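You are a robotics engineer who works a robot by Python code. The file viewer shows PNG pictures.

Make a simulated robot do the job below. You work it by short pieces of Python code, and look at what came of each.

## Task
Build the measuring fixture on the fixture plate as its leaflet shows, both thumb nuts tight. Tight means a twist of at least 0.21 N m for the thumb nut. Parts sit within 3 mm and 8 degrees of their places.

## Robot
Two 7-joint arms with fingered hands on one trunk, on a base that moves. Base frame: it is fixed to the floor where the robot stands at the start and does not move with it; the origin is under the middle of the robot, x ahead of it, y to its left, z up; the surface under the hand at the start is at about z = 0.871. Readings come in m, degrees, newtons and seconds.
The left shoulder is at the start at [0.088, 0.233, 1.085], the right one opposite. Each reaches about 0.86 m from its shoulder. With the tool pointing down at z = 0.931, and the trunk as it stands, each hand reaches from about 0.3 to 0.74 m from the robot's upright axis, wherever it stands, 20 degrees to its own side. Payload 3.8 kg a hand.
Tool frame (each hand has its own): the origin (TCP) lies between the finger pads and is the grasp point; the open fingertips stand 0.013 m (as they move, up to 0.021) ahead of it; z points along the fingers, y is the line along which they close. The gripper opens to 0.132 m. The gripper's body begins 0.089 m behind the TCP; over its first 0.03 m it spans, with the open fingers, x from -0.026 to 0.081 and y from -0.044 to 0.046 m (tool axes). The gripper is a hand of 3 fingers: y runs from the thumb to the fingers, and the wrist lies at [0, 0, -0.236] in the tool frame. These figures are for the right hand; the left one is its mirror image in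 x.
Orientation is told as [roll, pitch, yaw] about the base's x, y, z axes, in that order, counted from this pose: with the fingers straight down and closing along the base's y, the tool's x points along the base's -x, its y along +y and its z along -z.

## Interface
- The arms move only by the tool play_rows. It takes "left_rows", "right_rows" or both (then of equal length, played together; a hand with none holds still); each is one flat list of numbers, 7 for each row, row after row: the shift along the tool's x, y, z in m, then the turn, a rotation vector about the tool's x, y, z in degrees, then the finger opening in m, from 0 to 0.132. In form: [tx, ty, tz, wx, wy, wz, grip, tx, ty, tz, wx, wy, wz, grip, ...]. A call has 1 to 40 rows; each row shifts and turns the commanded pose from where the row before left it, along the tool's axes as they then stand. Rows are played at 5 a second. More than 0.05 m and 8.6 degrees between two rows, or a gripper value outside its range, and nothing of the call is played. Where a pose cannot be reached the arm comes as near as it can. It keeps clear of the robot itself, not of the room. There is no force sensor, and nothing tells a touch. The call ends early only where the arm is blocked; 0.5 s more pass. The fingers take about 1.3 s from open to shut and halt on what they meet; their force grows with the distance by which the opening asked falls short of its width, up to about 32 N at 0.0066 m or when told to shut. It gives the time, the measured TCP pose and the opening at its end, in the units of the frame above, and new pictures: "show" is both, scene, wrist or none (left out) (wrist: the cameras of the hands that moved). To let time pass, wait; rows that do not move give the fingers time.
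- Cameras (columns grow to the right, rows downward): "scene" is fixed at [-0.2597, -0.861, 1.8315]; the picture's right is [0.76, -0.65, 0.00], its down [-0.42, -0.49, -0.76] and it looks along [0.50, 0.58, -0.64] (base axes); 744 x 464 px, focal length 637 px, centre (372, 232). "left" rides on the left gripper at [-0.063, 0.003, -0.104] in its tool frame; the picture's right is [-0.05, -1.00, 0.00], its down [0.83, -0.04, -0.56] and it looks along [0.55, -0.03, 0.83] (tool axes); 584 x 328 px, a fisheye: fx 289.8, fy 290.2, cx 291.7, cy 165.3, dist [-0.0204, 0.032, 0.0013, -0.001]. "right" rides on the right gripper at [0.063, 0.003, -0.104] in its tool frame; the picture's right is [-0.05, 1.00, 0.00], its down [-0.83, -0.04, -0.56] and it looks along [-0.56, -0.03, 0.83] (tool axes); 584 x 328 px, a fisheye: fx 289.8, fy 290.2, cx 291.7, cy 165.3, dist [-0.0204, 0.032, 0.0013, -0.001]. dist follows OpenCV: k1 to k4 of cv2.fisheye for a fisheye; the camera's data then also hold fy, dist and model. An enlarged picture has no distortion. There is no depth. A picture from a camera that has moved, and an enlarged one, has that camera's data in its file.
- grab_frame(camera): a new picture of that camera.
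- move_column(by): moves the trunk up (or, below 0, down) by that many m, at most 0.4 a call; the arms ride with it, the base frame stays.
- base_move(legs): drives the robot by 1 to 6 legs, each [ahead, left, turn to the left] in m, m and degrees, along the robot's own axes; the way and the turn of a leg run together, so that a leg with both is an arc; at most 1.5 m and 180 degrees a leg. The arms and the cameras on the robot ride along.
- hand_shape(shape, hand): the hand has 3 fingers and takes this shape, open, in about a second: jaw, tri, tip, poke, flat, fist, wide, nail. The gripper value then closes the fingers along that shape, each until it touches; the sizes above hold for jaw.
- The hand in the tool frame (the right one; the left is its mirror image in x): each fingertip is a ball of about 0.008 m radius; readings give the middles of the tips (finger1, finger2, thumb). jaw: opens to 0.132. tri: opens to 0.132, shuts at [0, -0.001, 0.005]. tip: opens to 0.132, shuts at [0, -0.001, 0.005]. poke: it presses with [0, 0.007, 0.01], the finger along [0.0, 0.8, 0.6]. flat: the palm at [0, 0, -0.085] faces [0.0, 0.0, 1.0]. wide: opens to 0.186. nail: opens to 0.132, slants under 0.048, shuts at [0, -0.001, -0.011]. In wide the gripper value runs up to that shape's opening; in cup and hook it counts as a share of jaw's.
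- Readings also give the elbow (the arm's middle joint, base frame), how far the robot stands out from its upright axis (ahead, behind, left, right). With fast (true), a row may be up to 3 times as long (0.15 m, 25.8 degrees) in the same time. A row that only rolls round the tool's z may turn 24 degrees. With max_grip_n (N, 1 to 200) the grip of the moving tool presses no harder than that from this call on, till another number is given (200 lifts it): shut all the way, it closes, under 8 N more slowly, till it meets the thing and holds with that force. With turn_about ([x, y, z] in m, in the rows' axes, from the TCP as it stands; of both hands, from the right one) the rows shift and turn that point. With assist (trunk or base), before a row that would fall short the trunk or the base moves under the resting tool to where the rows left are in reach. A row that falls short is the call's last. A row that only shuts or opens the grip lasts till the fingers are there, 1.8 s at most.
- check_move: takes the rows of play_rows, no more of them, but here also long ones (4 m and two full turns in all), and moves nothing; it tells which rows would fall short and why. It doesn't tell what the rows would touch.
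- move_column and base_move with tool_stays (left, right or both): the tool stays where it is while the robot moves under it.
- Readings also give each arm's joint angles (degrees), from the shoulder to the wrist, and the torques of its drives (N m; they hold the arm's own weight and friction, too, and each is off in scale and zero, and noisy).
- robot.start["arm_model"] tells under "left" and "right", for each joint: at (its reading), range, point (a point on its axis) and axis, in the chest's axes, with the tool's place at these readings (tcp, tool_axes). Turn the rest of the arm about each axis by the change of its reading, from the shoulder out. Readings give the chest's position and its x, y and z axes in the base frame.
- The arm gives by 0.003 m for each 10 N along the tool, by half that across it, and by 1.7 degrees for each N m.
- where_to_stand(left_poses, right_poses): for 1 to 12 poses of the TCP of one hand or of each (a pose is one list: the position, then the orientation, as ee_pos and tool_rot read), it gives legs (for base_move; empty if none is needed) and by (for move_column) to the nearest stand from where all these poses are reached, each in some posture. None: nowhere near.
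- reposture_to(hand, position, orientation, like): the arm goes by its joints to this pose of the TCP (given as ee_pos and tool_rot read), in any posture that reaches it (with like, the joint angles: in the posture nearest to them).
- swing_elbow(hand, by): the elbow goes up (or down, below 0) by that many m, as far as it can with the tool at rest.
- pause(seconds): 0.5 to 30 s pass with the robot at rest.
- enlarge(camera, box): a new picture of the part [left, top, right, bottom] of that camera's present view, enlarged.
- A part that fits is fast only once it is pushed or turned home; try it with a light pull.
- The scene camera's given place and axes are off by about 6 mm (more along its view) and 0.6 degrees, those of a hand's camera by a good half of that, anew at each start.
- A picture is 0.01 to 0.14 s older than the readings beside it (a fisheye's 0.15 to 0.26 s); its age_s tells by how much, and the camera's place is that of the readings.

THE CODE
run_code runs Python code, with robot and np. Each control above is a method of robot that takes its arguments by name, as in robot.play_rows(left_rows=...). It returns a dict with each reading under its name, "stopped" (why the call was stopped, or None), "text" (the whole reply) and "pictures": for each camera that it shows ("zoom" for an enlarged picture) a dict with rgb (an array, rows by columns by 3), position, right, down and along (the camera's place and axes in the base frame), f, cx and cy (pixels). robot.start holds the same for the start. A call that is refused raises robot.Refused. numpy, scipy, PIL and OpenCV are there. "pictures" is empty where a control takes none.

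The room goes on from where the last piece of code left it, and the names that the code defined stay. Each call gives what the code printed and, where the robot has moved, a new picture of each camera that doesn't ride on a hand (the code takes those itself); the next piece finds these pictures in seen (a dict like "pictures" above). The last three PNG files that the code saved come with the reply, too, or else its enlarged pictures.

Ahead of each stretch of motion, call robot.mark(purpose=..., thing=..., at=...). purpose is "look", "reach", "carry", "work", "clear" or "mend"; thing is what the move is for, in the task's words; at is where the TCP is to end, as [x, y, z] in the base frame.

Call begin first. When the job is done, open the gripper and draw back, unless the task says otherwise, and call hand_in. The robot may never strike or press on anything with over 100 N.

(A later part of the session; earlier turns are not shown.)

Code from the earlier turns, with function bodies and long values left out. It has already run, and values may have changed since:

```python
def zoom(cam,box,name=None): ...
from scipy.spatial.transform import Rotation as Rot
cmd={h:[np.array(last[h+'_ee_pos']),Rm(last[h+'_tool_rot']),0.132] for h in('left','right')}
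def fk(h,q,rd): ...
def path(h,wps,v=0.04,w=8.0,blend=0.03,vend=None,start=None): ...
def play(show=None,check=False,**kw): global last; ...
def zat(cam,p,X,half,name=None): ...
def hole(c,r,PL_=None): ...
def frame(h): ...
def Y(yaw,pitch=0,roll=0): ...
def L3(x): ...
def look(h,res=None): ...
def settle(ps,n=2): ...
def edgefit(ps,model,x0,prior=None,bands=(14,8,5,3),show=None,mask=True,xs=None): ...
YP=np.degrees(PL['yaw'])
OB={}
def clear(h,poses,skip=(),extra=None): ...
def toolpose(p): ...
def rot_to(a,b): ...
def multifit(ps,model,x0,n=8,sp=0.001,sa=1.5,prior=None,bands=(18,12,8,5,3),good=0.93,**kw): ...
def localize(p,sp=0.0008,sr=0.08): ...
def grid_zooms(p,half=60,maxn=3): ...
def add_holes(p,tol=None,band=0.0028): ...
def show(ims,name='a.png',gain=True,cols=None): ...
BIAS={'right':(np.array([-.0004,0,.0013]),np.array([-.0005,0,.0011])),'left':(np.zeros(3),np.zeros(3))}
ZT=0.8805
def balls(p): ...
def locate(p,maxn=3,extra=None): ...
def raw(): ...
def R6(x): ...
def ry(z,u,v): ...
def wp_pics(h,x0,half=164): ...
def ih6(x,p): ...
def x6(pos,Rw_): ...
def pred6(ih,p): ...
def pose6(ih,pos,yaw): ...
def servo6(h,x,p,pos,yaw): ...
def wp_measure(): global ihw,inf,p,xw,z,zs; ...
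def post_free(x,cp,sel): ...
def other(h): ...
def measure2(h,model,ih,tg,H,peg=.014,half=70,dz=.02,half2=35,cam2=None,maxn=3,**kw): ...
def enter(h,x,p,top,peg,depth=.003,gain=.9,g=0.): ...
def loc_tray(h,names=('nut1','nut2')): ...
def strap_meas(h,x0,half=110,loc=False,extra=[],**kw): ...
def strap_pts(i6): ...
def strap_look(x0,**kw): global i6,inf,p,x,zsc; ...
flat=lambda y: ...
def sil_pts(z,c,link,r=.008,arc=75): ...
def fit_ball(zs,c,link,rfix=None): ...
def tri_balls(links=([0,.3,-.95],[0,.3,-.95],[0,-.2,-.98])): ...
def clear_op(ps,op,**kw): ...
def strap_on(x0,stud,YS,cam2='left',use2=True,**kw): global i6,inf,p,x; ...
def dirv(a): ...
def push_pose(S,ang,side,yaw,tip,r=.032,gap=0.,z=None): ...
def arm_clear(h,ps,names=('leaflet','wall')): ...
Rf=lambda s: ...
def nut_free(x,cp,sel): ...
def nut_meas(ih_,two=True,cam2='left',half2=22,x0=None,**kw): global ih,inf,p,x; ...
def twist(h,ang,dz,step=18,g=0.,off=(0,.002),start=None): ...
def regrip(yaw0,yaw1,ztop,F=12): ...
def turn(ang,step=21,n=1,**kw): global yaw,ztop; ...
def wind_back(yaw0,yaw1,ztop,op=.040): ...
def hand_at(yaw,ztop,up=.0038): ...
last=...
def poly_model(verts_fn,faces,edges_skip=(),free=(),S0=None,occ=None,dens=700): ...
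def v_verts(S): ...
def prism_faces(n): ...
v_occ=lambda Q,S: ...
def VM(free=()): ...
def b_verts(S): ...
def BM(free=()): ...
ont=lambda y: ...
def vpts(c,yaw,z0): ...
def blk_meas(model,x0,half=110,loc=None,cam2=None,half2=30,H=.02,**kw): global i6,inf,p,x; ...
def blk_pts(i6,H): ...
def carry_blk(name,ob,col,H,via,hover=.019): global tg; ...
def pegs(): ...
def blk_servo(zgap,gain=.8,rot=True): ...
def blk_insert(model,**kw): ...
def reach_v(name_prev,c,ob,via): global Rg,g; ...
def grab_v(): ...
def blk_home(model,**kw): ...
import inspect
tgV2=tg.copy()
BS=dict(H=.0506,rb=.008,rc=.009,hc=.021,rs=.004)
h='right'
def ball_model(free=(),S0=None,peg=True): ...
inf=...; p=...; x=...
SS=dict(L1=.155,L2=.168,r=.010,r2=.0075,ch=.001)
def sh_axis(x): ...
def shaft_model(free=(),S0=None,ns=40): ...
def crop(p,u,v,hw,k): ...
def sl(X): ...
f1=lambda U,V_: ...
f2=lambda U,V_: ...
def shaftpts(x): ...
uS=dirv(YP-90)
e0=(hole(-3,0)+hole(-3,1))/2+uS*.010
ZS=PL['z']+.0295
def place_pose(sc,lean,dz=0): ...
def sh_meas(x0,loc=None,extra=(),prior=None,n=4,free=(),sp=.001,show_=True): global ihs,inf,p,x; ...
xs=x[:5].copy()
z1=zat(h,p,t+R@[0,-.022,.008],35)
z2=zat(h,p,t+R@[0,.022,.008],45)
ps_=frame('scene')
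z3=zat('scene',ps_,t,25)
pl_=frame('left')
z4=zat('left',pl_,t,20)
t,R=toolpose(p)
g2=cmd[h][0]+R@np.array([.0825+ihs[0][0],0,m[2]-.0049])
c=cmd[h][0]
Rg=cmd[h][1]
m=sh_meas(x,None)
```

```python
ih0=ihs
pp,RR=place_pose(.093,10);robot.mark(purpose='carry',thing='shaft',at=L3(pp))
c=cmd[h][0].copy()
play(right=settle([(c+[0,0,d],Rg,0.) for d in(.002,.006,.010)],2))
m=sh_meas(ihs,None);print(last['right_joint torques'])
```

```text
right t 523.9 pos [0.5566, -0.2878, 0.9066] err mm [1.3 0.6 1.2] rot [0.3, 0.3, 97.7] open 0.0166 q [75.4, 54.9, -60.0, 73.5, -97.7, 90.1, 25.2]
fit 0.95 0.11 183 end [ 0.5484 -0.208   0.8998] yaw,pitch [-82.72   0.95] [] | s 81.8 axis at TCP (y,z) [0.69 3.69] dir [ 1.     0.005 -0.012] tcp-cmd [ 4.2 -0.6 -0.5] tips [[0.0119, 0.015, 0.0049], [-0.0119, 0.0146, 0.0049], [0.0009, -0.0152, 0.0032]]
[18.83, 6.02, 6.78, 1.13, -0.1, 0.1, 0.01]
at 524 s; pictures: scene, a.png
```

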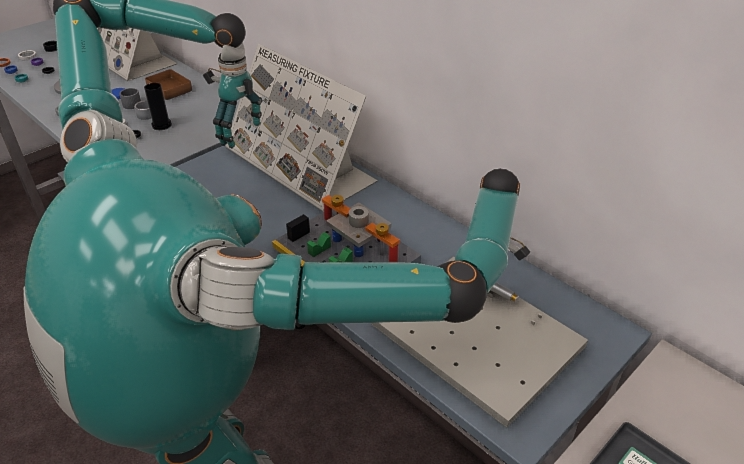

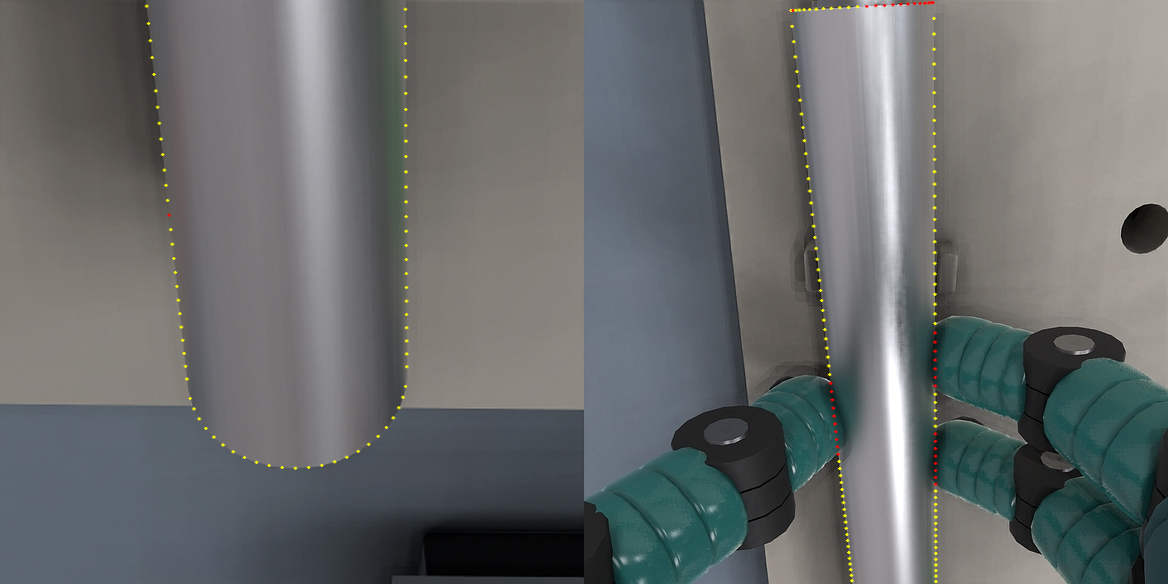

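```python
LEAN=10.
def sh_pose(ih,off,dz):
    R=Rot.from_rotvec(uS*np.radians(LEAN)).as_matrix()@Y(YP+90)@rot_to(ih[1],[1.,0,0]);return e0+uS*off+[0,0,dz]-R@ih[0],R
def sh_held(ih): return np.array([ih[0]+ih[1]*s for s in np.linspace(.005,.156,40)]),np.full(40,.0105)
OFF=.0937-.0818
ph,Rh=sh_pose(ihs,OFF,.014)
ps=path(h,[(np.array([0.545,-0.282,0.945]),Rg,None,.02),(np.array([0.41,-0.225,0.985]),Y(95),None,.03),(np.array([0.36,-0.07,0.985]),Rh,None,.03),(ph+[-.003,0,.035],Rh,None,.025),(ph,Rh,None,.014)])
cl=clear(h,[(a_,b,.017) for a_,b,_ in ps[2:]],extra=sh_held(ihs),skip=('shaft','v1','v2'));tx=play(check=True,right=ps+[(ph-[0,0,.015],Rh,0.)]);print(len(ps),ph,cl,clear(h,[(a_,b,.017) for a_,b,_ in ps[2:]],extra=sh_held(ihs),skip=('shaft',)),tx[:250])
for k,(a_,b,_) in enumerate(ps): print(k,np.round(a_,3),clear(h,[(a_,b,.017)],extra=sh_held(ihs),skip=('shaft',)))
```

```text
19 [0.3653 0.0001 0.934 ] (6.4, 'stop', 16) (4.0, 'v2', 16) every row is in reach
right fingertips at the last pose, as now bent (base frame): [[0.352, -0.013, 0.91], [0.35, 0.011, 0.911], [0.38, 0.002, 0.918]]
0 [ 0.553 -0.287  0.915] (13.5, 'chock', 0)
1 [ 0.547 -0.284  0.934] (31.9, 'chock', 0)
2 [ 0.533 -0.277  0.948] (46.3, 'chock', 0)
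3 [ 0.507 -0.266  0.956] (60.7, 'tray', 0)
4 [ 0.48  -0.255  0.964] (55.2, 'post2', 0)
5 [ 0.453 -0.243  0.972] (46.7, 'strap_r', 0)
6 [ 0.427 -0.232  0.98 ] (48.9, 'strap_r', 0)
7 [ 0.408 -0.214  0.985] (47.1, 'ball', 0)
8 [ 0.398 -0.186  0.985] (36.5, 'ball', 0)
9 [ 0.388 -0.158  0.985] (32.5, 'ball', 0)
10 [ 0.379 -0.129  0.985] (24.5, 'ball', 0)
11 [ 0.37  -0.101  0.985] (23.5, 'ball', 0)
12 [ 0.362 -0.073  0.984] (24.2, 'ball', 0)
13 [ 0.361 -0.048  0.98 ] (20.0, 'ball', 0)
14 [ 0.362 -0.024  0.974] (18.2, 'ball', 0)
15 [ 0.362 -0.004  0.967] (24.9, 'ball', 0)
16 [0.364 0.    0.955] (16.8, 'stop', 0)
17 [0.365 0.    0.941] (8.0, 'stop', 0)
18 [0.365 0.    0.934] (4.0, 'v2', 0)
at 524 s; pictures: scene
```

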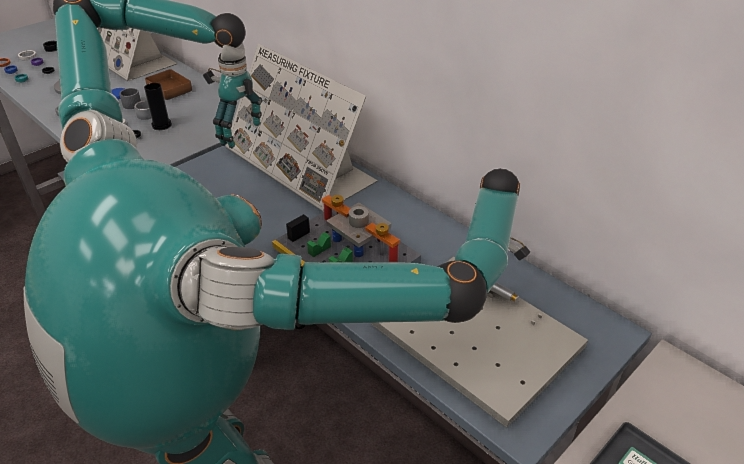

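```python
play(right=settle(ps,2))
nS=np.cross([0,0,1.],uS)
def sh_rep():
    a=sh_axis(x);t,R=toolpose(p);f=lambda X:np.round([(X-e0)@uS*1e3,(X-e0)@nS*1e3,(X[2]-ZS)*1e3],2)
    print('plain end',f(x[:3]),'at V1',f(x[:3]+a*(.062-(x[:3]-e0)@uS)),'at V2',f(x[:3]+a*(.134-(x[:3]-e0)@uS)),'\n tips',[f(b) for b in balls(p)])
m=sh_meas(ihs,'plate',show_=False);sh_rep();show(inf['ims']+[p],cols=2)
```

```text
right t 528.3 pos [0.3642, 0.0007, 0.9343] err mm [-1.1  0.6  0.3] rot [-9.8, -0.2, 94.5] open 0.0165 q [84.6, 32.7, -67.6, 116.8, -107.1, 96.3, 94.2]
(1, 0.52, array([1.5, 1. , 0.1]), array([-0.02,  0.02, -0.01]))
fit 0.92 0.21 165 end [0.3584 0.0825 0.9285] yaw,pitch [-85.85   0.49] [] | s 81.2 axis at TCP (y,z) [0.61 3.76] dir [ 1.     0.004 -0.015] tcp-cmd [-1.1  1.4 -1. ] tips [[0.0119, 0.015, 0.0049], [-0.0119, 0.0146, 0.0049], [0.0009, -0.0152, 0.0032]]
plain end [11.13 -1.72 12.29] at V1 [62.   -1.22 12.73] at V2 [133.99  -0.51  13.34] 
 tips [array([104.4 , -14.72,   9.35]), array([ 80.59, -14.7 ,   9.54]), array([92.96, 14.58, 16.22])]
at 528 s; pictures: scene, a.png
```

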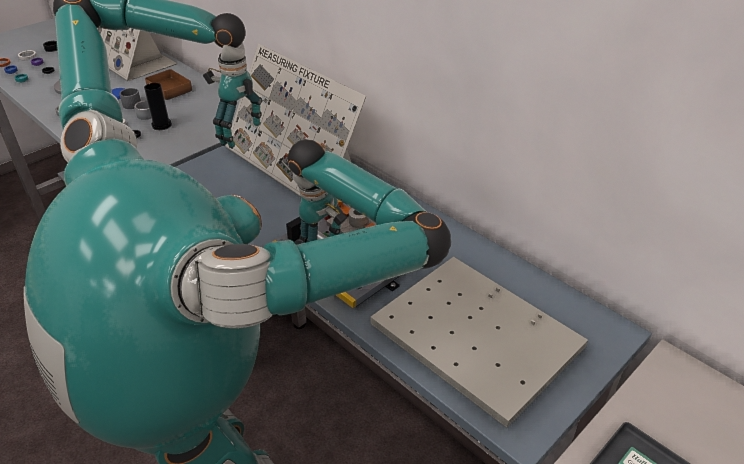

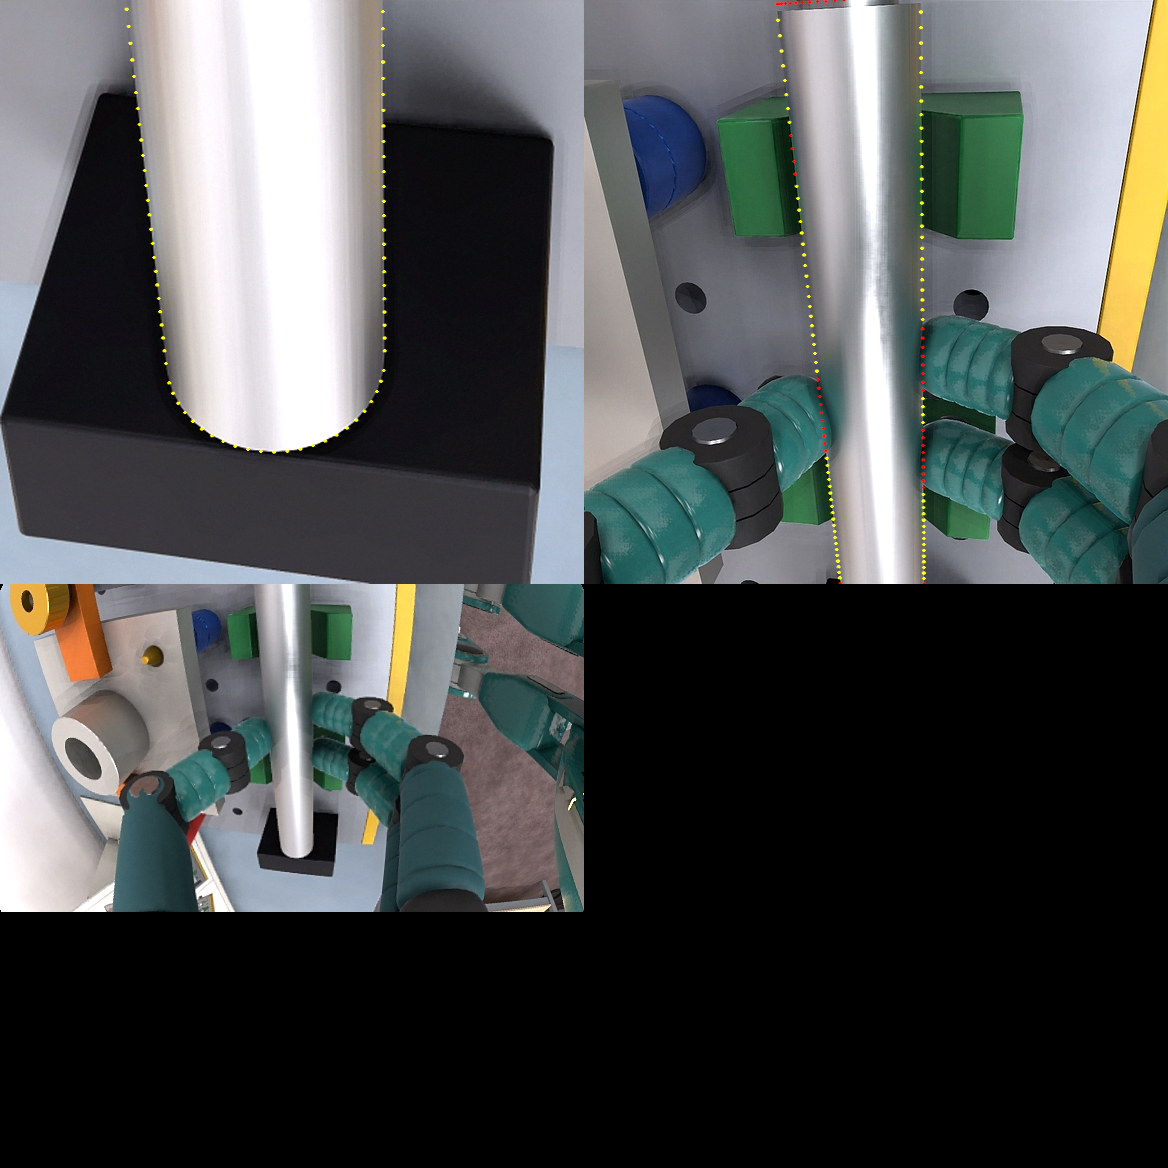

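```python
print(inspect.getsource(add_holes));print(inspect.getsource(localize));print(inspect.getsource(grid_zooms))
tgS=(hole(-3,0)+hole(-3,1))/2
def blk_check():
    zV=zat(h,p,tgV2+[0,0,.02],75);zB=zat(h,p,tgS+[0,0,.025],50)
    f=lambda X,c:np.round([(X-c)@uS*1e3,(X-c)@nS*1e3,(X[2]-c[2])*1e3],2)
    xv,iv=multifit(zV,VM(),np.r_[tgV2,0,0,np.radians(YP)],prior=flat,n=5,rot3=True,bands=(10,6,3))
    xk,ik=multifit(zB,BM(),np.r_[tgS,0,0,np.radians(YP)],prior=flat,n=5,rot3=True,bands=(10,6,3))
    print('V2',f(xv[:3],tgV2),iv['inl'],iv['n'],'stop',f(xk[:3],tgS),ik['inl'],ik['n']);show([iv['ims'][0],ik['ims'][0]])
blk_check()
```

```text
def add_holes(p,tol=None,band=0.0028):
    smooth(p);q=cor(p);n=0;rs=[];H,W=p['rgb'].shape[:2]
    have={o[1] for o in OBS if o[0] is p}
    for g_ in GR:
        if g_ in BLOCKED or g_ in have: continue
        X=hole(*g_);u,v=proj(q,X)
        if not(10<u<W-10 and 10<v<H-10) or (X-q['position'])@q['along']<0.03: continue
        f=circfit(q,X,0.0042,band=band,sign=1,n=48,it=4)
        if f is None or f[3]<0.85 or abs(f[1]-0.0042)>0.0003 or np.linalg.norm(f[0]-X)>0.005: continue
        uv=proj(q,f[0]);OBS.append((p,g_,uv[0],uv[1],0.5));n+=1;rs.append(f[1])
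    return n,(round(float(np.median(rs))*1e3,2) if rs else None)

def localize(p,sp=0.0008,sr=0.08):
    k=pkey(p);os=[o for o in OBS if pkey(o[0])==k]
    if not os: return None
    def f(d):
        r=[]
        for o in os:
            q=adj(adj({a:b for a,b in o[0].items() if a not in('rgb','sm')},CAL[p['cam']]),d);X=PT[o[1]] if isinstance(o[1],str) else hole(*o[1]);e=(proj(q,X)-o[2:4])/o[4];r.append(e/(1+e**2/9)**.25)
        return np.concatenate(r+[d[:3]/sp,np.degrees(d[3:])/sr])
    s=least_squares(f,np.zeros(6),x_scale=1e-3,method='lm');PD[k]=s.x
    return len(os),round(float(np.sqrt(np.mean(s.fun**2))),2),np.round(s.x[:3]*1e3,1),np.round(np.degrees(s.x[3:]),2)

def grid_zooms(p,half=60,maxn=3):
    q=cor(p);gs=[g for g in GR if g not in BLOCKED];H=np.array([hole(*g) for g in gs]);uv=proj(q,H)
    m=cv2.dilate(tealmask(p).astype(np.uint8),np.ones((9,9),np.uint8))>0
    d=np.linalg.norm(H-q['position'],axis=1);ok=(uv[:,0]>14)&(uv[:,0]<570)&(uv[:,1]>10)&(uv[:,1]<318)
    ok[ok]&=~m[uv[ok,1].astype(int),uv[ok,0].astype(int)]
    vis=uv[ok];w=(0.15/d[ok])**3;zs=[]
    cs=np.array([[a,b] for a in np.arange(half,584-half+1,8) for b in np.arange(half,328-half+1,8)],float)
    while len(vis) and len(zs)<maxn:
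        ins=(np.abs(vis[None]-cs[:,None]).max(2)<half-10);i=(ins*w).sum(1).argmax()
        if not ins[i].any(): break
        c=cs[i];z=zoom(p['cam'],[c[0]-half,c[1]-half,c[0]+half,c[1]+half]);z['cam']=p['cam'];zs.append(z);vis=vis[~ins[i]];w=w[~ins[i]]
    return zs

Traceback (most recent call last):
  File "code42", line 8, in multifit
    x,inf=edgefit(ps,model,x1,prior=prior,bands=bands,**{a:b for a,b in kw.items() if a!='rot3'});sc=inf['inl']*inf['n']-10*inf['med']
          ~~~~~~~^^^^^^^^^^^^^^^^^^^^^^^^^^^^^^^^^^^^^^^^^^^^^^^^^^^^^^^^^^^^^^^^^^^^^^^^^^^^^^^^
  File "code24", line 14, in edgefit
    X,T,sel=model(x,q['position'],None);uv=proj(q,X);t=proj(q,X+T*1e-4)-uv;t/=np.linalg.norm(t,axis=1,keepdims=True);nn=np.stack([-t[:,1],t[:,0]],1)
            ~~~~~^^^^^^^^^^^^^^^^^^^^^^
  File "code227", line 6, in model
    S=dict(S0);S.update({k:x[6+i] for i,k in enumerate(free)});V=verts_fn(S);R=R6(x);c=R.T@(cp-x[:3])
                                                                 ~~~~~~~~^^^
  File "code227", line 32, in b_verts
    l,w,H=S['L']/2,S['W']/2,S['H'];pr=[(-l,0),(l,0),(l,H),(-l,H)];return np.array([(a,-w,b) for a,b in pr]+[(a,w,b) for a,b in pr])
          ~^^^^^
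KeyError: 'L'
at 528 s; pictures: 2088_zoom.png, 2089_zoom.png
```

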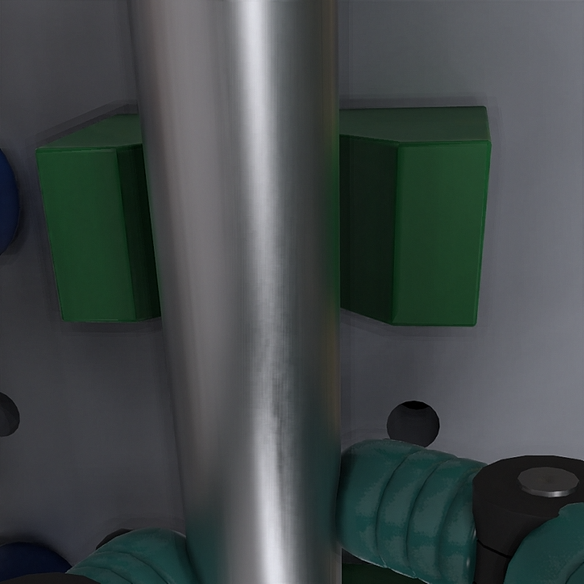

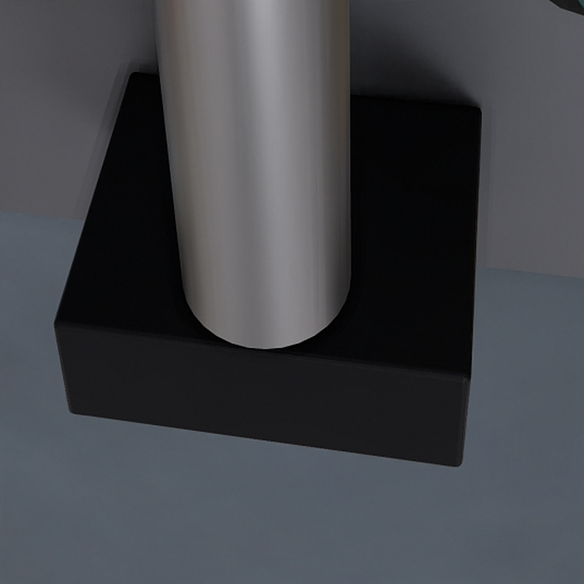

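```python
BALLS=dict(BS);STS=dict(L=.052,W=.02,H=.043)
def BM(free=()): return poly_model(b_verts,prism_faces(4),free=free,S0=STS)
for z_ in inf['z']: print(add_holes(z_))
print(localize(p))
blk_check()
m=sh_meas(x,None,show_=False);sh_rep()
```

```text
(0, None)
(0, None)
(1, 0.52, array([1.5, 1. , 0.1]), array([-0.02,  0.02, -0.01]))
V2 [-0.43  0.41  0.85] 0.86 170 stop [-1.37 -0.26 -0.36] 0.88 176
fit 0.94 0.19 165 end [0.3584 0.0824 0.9286] yaw,pitch [-85.83   0.47] [] | s 81.1 axis at TCP (y,z) [0.62 3.7 ] dir [ 1.     0.003 -0.014] tcp-cmd [-1.1  1.4 -1. ] tips [[0.0119, 0.015, 0.0049], [-0.0119, 0.0146, 0.0049], [0.0009, -0.0152, 0.0032]]
plain end [11.19 -1.76 12.37] at V1 [62.   -1.24 12.79] at V2 [133.99  -0.51  13.38] 
 tips [array([104.4 , -14.72,   9.35]), array([ 80.59, -14.7 ,   9.54]), array([92.96, 14.58, 16.22])]
at 528 s; pictures: a.png
```

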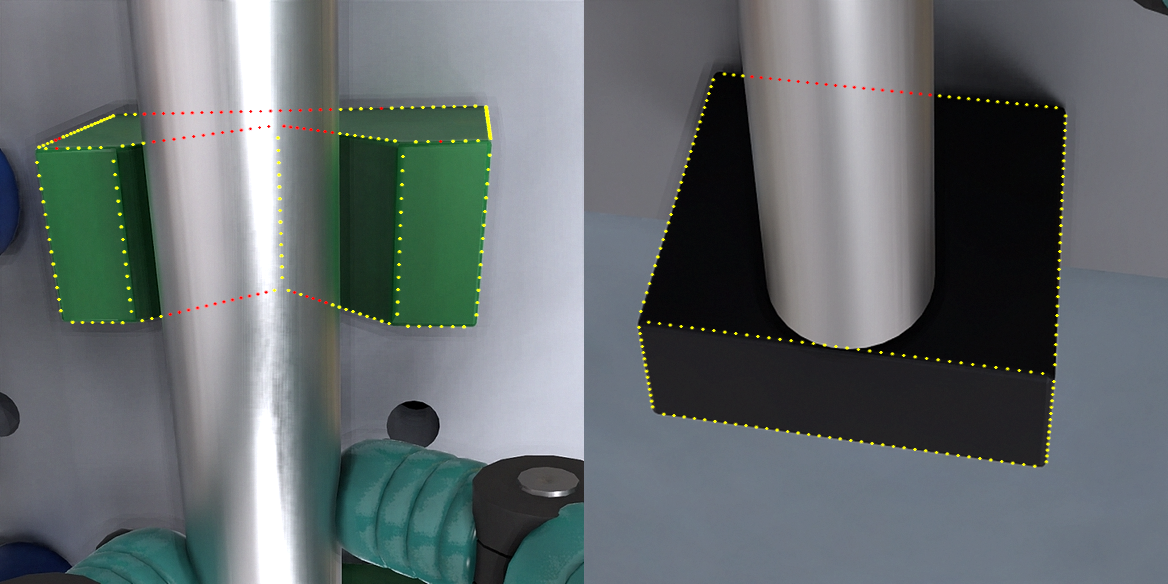

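```python
def sh_servo(ds,dz,gain=.9):
    t,R=toolpose(p);a=sh_axis(x);D=rot_to(a,uS);mid=x[:3]+a*((t-x[:3])@a)
    tgt=e0+uS*((mid-e0)@uS+ds);tgt[2]=ZS+dz;d=tgt+D@(t-mid)-t;d[:2]*=gain
    return cmd[h][0]+d,D@cmd[h][1]
pn,Rn=sh_servo(-.0003,.0016);c=cmd[h][0].copy();print(np.round((pn-c)*1e3,2))
play(right=settle([(c+(pn-c)*[.6,.6,.25],Rn,0.),(c+(pn-c)*[1,1,.65],Rn,0.),(pn,Rn,0.)],2))
m=sh_meas(ihs,'plate',show_=False);sh_rep();blk_check()
```

```text
[  0.82   0.29 -11.44]
right t 529.4 pos [0.3652, 0.0015, 0.923] err mm [-1.   1.1  0.5] rot [-10.0, -0.9, 93.9] open 0.0165 q [83.3, 32.8, -68.3, 116.7, -108.6, 95.1, 94.3]
(1, 0.26, array([ 0.9, -0.1,  0.2]), array([ 0.  ,  0.01, -0.  ]))
fit 0.89 0.22 170 end [0.3606 0.0816 0.918 ] yaw,pitch [-86.33  -0.29] [] | s 81.2 axis at TCP (y,z) [0.6  3.92] dir [ 1.     0.004 -0.014] tcp-cmd [-0.4  0.1 -1. ] tips [[0.0119, 0.015, 0.0049], [-0.0119, 0.0146, 0.0049], [0.0009, -0.0152, 0.0032]]
plain end [12.11  0.41  1.74] at V1 [62.    0.49  1.48] at V2 [134.     0.59   1.12] 
 tips [array([105.3 , -13.4 ,  -2.31]), array([ 81.5 , -13.18,  -1.81]), array([94.21, 15.99,  4.71])]
V2 [-0.01  0.33  0.13] 0.85 179 stop [-0.77 -0.41  0.33] 0.87 178
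at 529 s; pictures: scene, a.png
```

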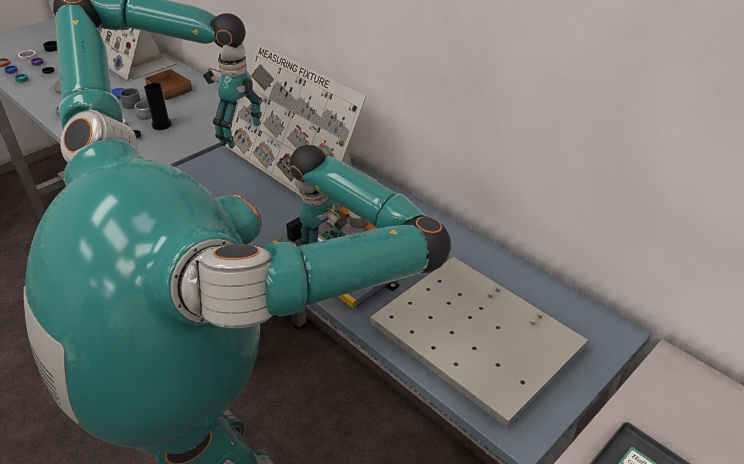

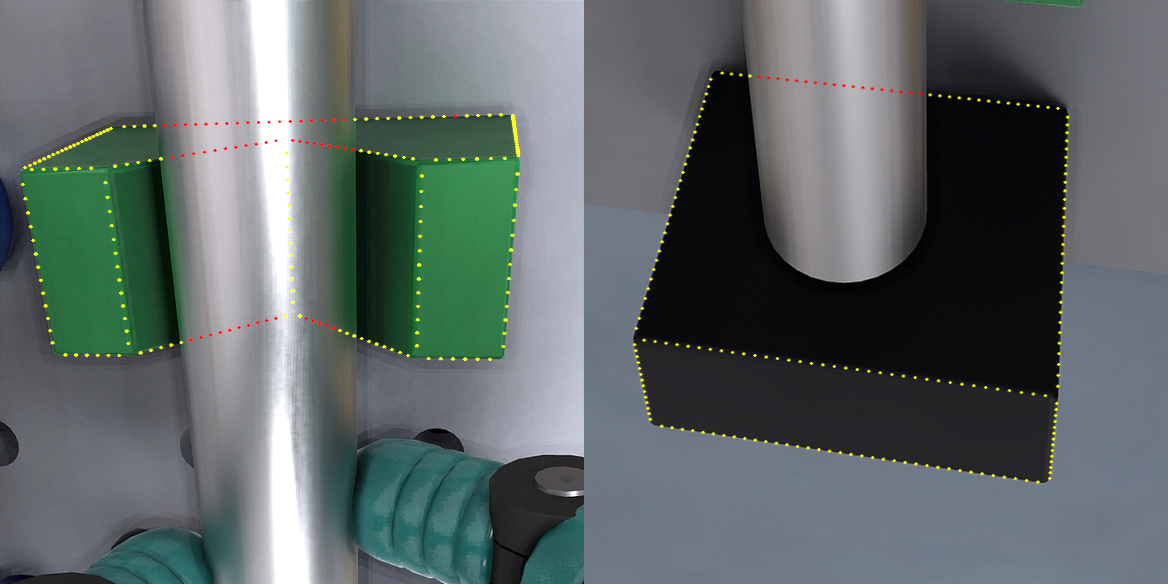

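```python
c=cmd[h][0].copy();Rn=cmd[h][1];pn=c-uS*.0017-nS*.0002-[0,0,.0014]
play(right=settle([(c-uS*.0017-nS*.0002-[0,0,.0003],Rn,0.),(pn,Rn,0.)],2))
m=sh_meas(ihs,'plate',show_=False);sh_rep();blk_check()
```

```text
right t 530.3 pos [0.3649, 0.0026, 0.923] err mm [-1.   0.5  1.9] rot [-10.0, -0.9, 94.0] open 0.0165 q [83.3, 32.5, -68.4, 116.5, -108.8, 95.1, 94.4]
(1, 0.39, array([1.1, 0.9, 0. ]), array([-0.01,  0.02, -0.01]))
fit 0.9 0.21 168 end [0.3604 0.0835 0.9174] yaw,pitch [-86.34  -0.15] [] | s 81.0 axis at TCP (y,z) [0.65 3.6 ] dir [ 1.     0.004 -0.015] tcp-cmd [-0.3  0.5 -0.3] tips [[0.0119, 0.015, 0.0049], [-0.0119, 0.0146, 0.0049], [0.0009, -0.0152, 0.0032]]
plain end [10.25  0.28  1.16] at V1 [62.    0.35  1.02] at V2 [134.     0.44   0.84] 
 tips [array([103.17, -13.43,  -3.  ]), array([ 79.37, -13.23,  -2.53]), array([92.06, 15.94,  4.04])]
V2 [-0.41  0.53  0.05] 0.83 181 stop [-1.21 -0.25  0.05] 0.8 178
at 530 s; pictures: scene, a.png
```

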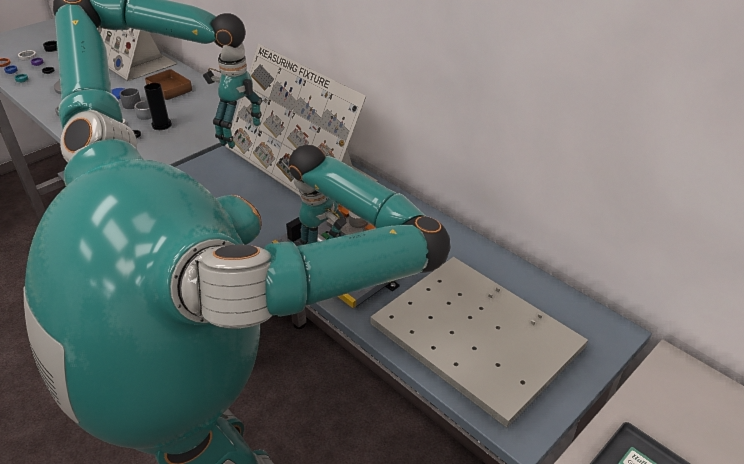

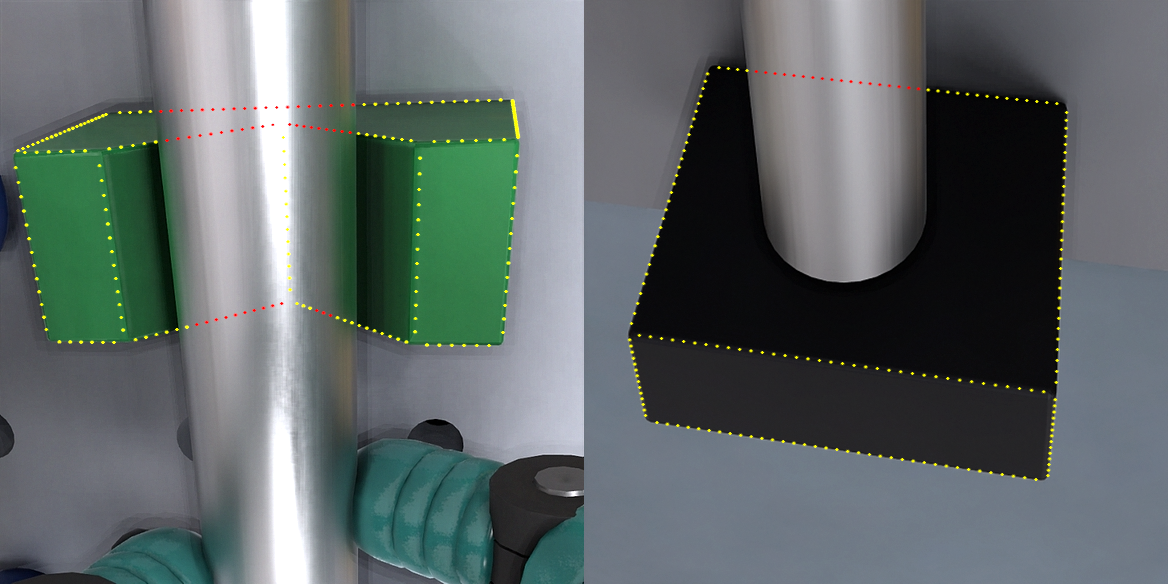

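```python
c=cmd[h][0].copy()+[0,0,.0004];Rn=cmd[h][1]
robot.mark(purpose='work',thing='shaft',at=L3(c+uS*.0006))
play(right=[(c,Rn,0.),(c,Rn,.0245)])
play(right=settle([(c+uS*s,Rn,.0245) for s in(.003,.009,.0118)],2))
m=sh_meas(x,'plate',show_=False);sh_rep();blk_check()
```

```text
right t 531.8 pos [0.3655, 0.0025, 0.922] err mm [-0.4  0.4  0.5] rot [-10.0, -0.9, 93.9] open 0.0254 q [83.2, 32.6, -68.5, 116.4, -108.9, 94.9, 94.2]
right t 532.8 pos [0.3669, -0.01, 0.9196] err mm [ 0.3 -0.3 -1.9] rot [-10.0, -0.9, 93.9] open 0.026 q [82.4, 34.6, -68.3, 117.9, -108.9, 94.7, 93.6]
(5, 0.36, array([1.6, 0.2, 0.6]), array([-0.01,  0.01,  0.01]))
fit 0.93 0.23 219 end [0.3604 0.0842 0.9169] yaw,pitch [-86.48   0.25] [] | s 94.0 axis at TCP (y,z) [0.54 1.19] dir [ 1.     0.004 -0.023] tcp-cmd [-0.1 -0.  -3. ] tips [[0.0124, 0.0202, 0.0052], [-0.0124, 0.0199, 0.0047], [0.0, -0.0206, 0.0048]]
plain end [9.58 0.37 0.67] at V1 [62.    0.31  0.9 ] at V2 [134.     0.22   1.21] 
 tips [array([116.03, -18.34,  -6.43]), array([ 91.25, -18.31,  -5.45]), array([103.48,  21.71,   1.12])]
V2 [-0.24  0.24  0.4 ] 0.8 174 stop [-1.38 -0.27  0.13] 0.91 178
at 533 s; pictures: scene, a.png
```

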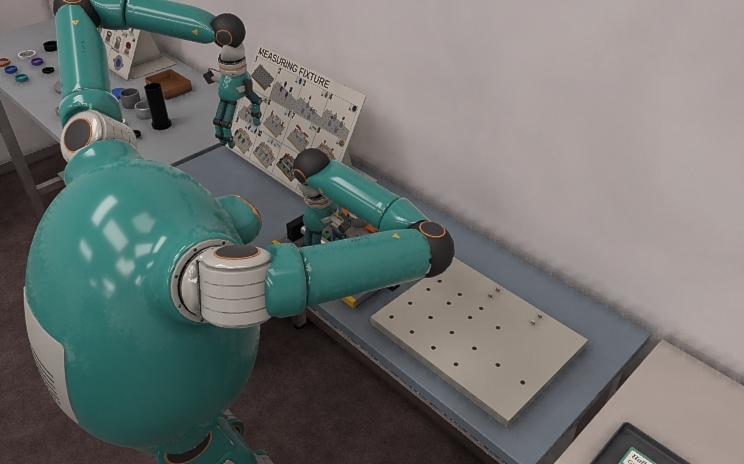

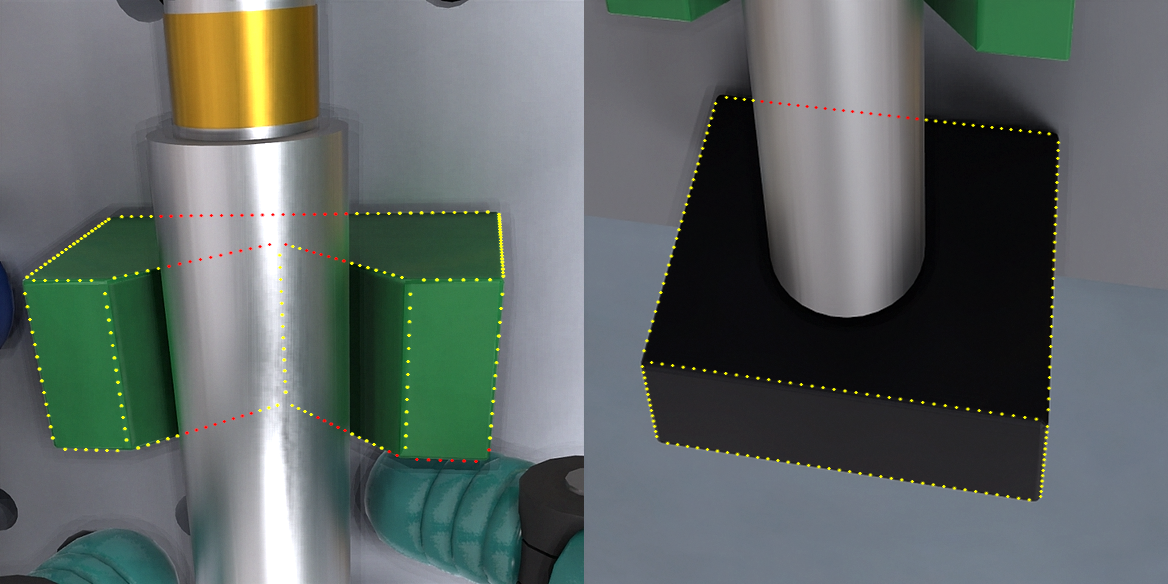

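```python
c=cmd[h][0].copy()+[0,0,.0018];Rn=cmd[h][1]
play(right=[(c,Rn,.0245),(c,Rn,0.),(c,Rn,0.)],max_grip_n=14)
m=sh_meas(x,'plate',show_=False);sh_rep()
gap=(x[:3]-e0)@uS+.0013;print('gap',gap)
assert last['right_opening']<.019
play(right=settle([(c-uS*(gap+.0003)*s,Rn,0.) for s in(.2,.55,.85,1.)],2))
m=sh_meas(ihs,'plate',show_=False);sh_rep();blk_check()
```

```text
right t 534.2 pos [0.3668, -0.0092, 0.9209] err mm [ 0.2  0.5 -2.4] rot [-10.0, -0.9, 93.9] open 0.0168 q [82.5, 34.7, -68.1, 118.0, -108.7, 94.8, 93.7]
(5, 0.38, array([1.5, 0.8, 0.3]), array([-0.03, -0.  ,  0.03]))
fit 0.92 0.23 210 end [0.3604 0.0842 0.9168] yaw,pitch [-86.49   0.25] [] | s 94.0 axis at TCP (y,z) [1.1  2.97] dir [ 1.     0.004 -0.022] tcp-cmd [ 0.1  0.1 -3.1] tips [[0.012, 0.0158, 0.0048], [-0.0117, 0.0159, 0.0047], [0.0, -0.0151, 0.0036]]
plain end [9.51 0.34 0.54] at V1 [62.    0.27  0.77] at V2 [134.     0.17   1.08] 
 tips [array([115.54, -13.88,  -3.57]), array([ 91.85, -14.15,  -3.1 ]), array([103.45,  16.28,   3.1 ])]
gap 0.010814751951118664
right t 535.9 pos [0.3652, 0.0018, 0.9227] err mm [-0.7  0.4 -0.6] rot [-10.0, -0.9, 93.4] open 0.016 q [83.3, 32.6, -68.3, 116.5, -108.7, 95.2, 94.6]
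(1, 0.21, array([0.7, 0.3, 0.1]), array([-0.  ,  0.01, -0.  ]))
fit 0.93 0.2 207 end [0.3601 0.0946 0.9157] yaw,pitch [-87.27   1.18] [] | s 93.9 axis at TCP (y,z) [1.42 3.08] dir [ 0.999  0.008 -0.038] tcp-cmd [-0.4 -0.7 -2.4] tips [[0.0125, 0.0174, 0.0049], [-0.0113, 0.0159, 0.005], [0.0, -0.0151, 0.0036]]
plain end [-0.87  0.74 -0.49] at V1 [61.98 -0.19  0.81] at V2 [133.96  -1.26   2.29] 
 tips [array([105.52, -16.1 ,  -3.26]), array([ 81.72, -14.59,  -2.72]), array([93.14, 15.71,  3.75])]
V2 [-0.57 -1.22  0.25] 0.8 201 stop [-1.91 -0.25  0.22] 0.9 178
at 536 s; pictures: scene, a.png
```

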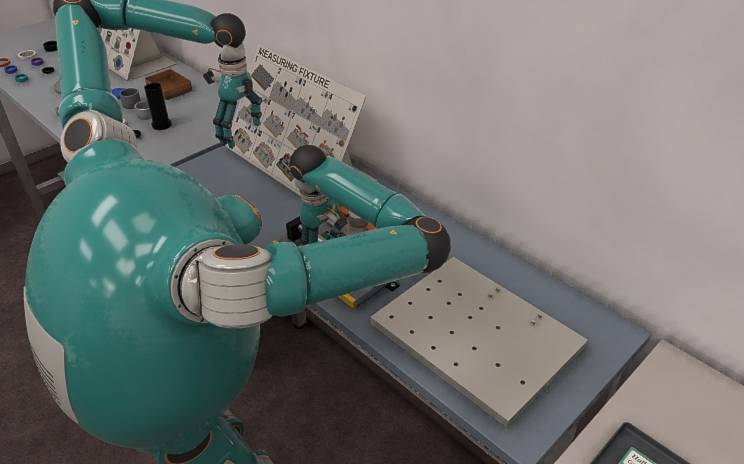

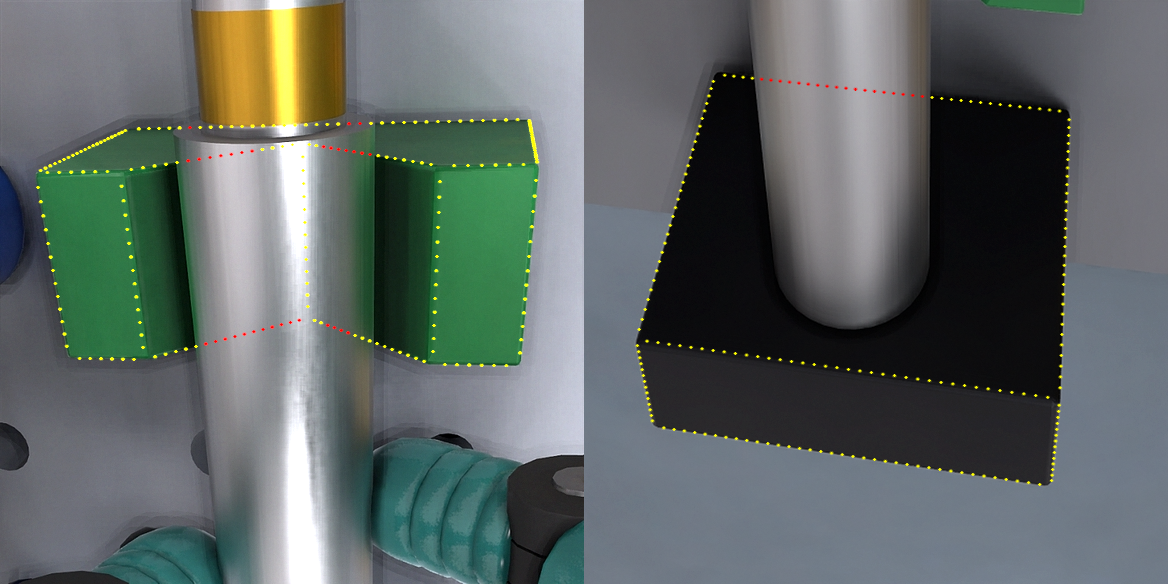

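```python
zV=zat(h,p,tgV2+uS*.012+[0,0,.03],60);zB=zat(h,p,tgS+uS*.01+[0,0,.03],45)
zs=[zV,zB,inf['z'][1]]
x_,i_=edgefit(zs,shaft_model(('L1',),ns=80),np.r_[x[:5],SS['L1']],bands=(10,6,3))
a=sh_axis(x_);print('L1',x_[5],'plain',(x_[:3]-e0)@uS*1e3,'shoulder',(x_[:3]+a*x_[5]-e0)@uS*1e3,i_['inl'],np.degrees(x_[3:5]))
xk,ik=multifit(zB,BM(),np.r_[tgS,0,0,np.radians(YP)],n=5,rot3=True,bands=(10,6,3),good=.97)
face=xk[:3]+R6(xk)@[0,-.01,.0305];print('stop rot',np.degrees(xk[3:]),'face',(face-e0)@uS*1e3,(xk[2]-tgS[2])*1e3,ik['inl'])
ps_=frame('scene');z3=zat('scene',ps_,e0+uS*.02,25)
pl_=frame('left');z4=zat('left',pl_,e0+uS*.01,45)
show([i_['ims'][0],i_['ims'][1],z3,z4],cols=2)
```

```text
L1 0.14810487097129457 plain -0.5345101104408876 shoulder 147.5318435345568 0.88 [-87.2166   1.0311]
stop rot [-1.0722  0.0261  3.0574] face -2.0413752563346397 0.16297590970115738 0.89
at 536 s; pictures: a.png
```

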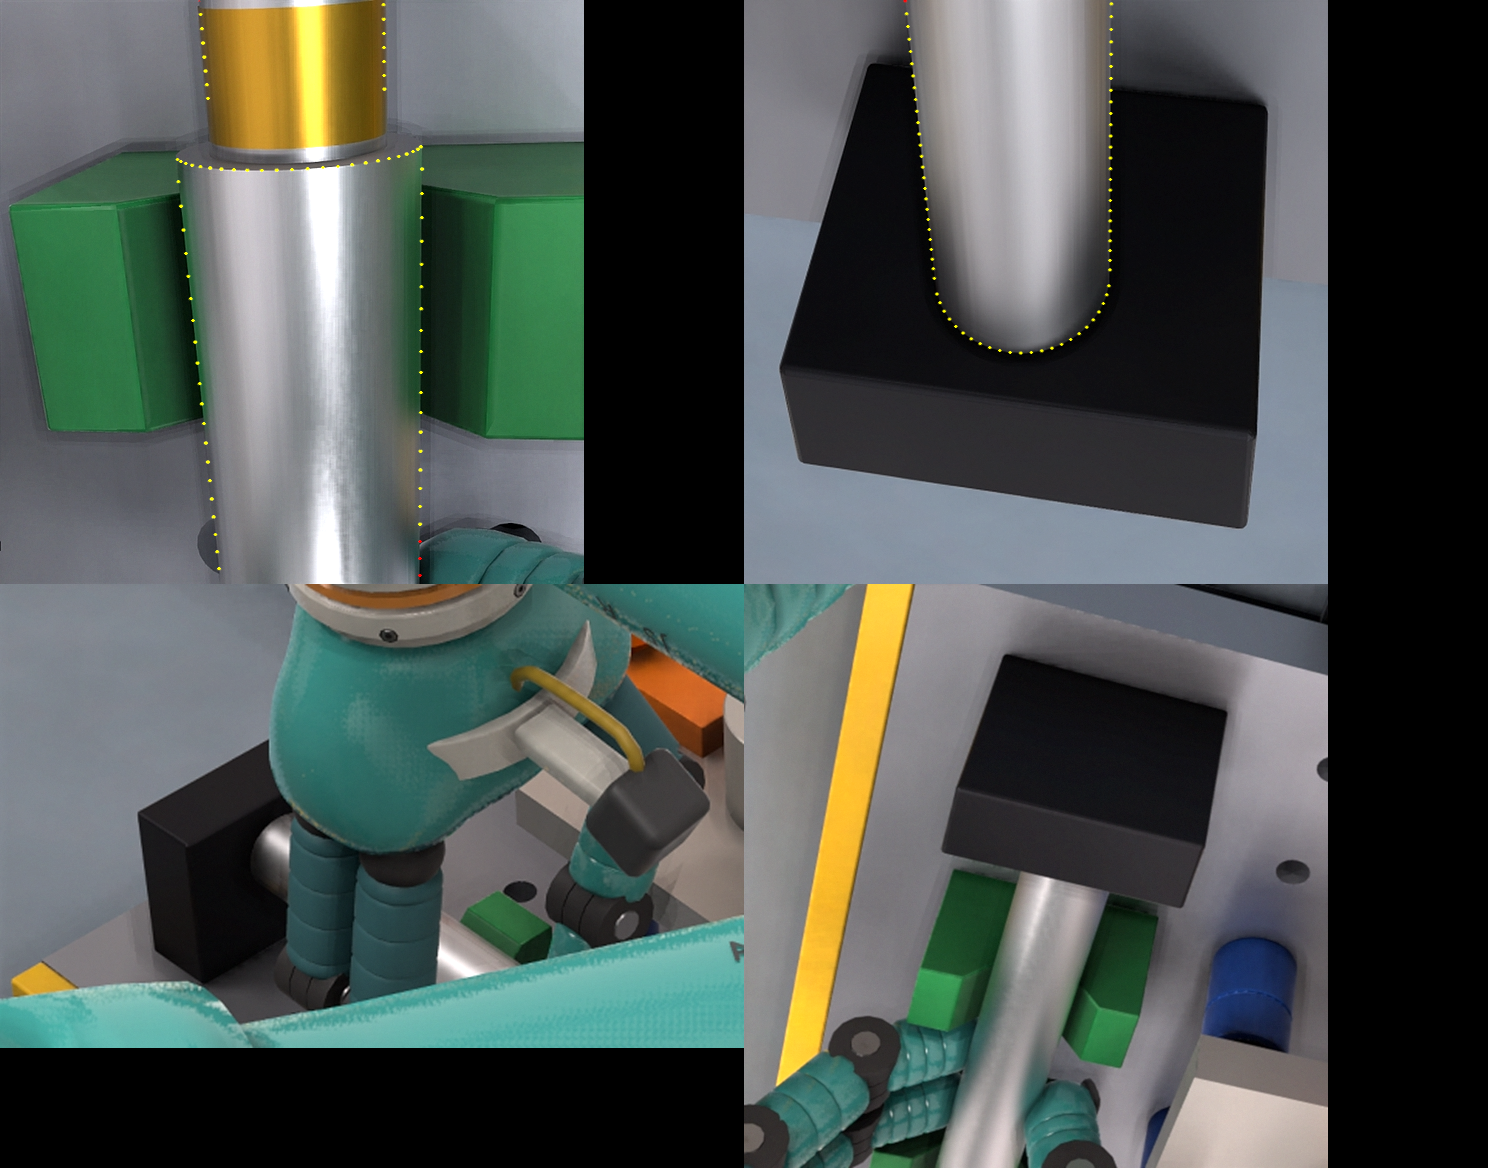

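```python
SS.update(L1=.148,L2=.160)
c=cmd[h][0].copy()+uS*.0002-[0,0,.0008];Rn=cmd[h][1]
OB['shaft']=shaftpts(np.r_[e0+[0,0,.001],np.radians(YP-90),0])
pf=np.array([0.42,-0.29,1.05]);Rf=Y(100)
st=(c,Rn,.028)
ps=path(h,[(c-Rn[:,2]*.035,Rn,.030,.016),(c-Rn[:,2]*.085,Rn,.05,.03),(np.array([0.36,-0.11,1.04]),Rf,.08),(pf,Rf,.09)],start=st)
print(len(ps),[clear(h,[q_],skip=('plate',))[:2] for q_ in [st]+ps[:6]],clear(h,ps[6:]));tx=play(check=True,right=[st]+ps);print(tx[:60]);assert tx.startswith('every')
robot.mark(purpose='clear',thing='shaft',at=L3(pf))
play(right=[(c,Rn,0.),st])
play(right=settle(ps,1))
```

```text
13 [(-0.3, 'v2'), (1.0, 'v2'), (11.9, 'v2'), (26.1, 'wp'), (47.0, 'wp'), (57.5, 'wp'), (69.3, 'nut2')] (70.4, 'nut2', 0)
every row is in reach
right fingertips at the last pose, as 
right t 537.3 pos [0.3652, 0.0019, 0.9228] err mm [-0.7  0.7  0.3] rot [-10.0, -0.9, 93.4] open 0.028 q [83.2, 32.7, -68.3, 116.5, -108.8, 95.2, 94.7]
right t 540.4 pos [0.42, -0.287, 1.0513] err mm [0.  3.  1.3] rot [0.2, 0.2, 100.2] open 0.0889 q [82.0, 78.5, -54.2, 109.9, -79.2, 99.7, 41.6]
at 540 s; pictures: scene
```

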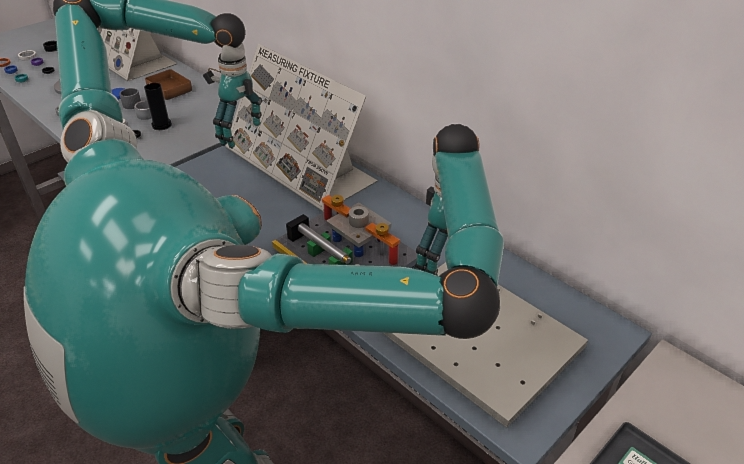

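```python
ps_=frame('scene');zA=zoom('scene',[270,180,410,280]);zL=zoom('scene',[245,125,345,205])
pr=look('right');print(locate(pr,3));zR=zat('right',pr,np.array([.41,0.0,.92]),85)
pl_=frame('left');print(locate(pl_,3));zLf=zat('left',pl_,np.array([.41,0.0,.92]),110)
show([zA,zL,zR,zLf],cols=2)
```

```text
(12, 0.39, array([-0.3,  0.9, -1.1]), array([-0.06, -0.01,  0.09]))
(7, 0.29, array([ 0.1, -0.5, -0.8]), array([0.02, 0.02, 0.02]))
at 540 s; pictures: a.png
```

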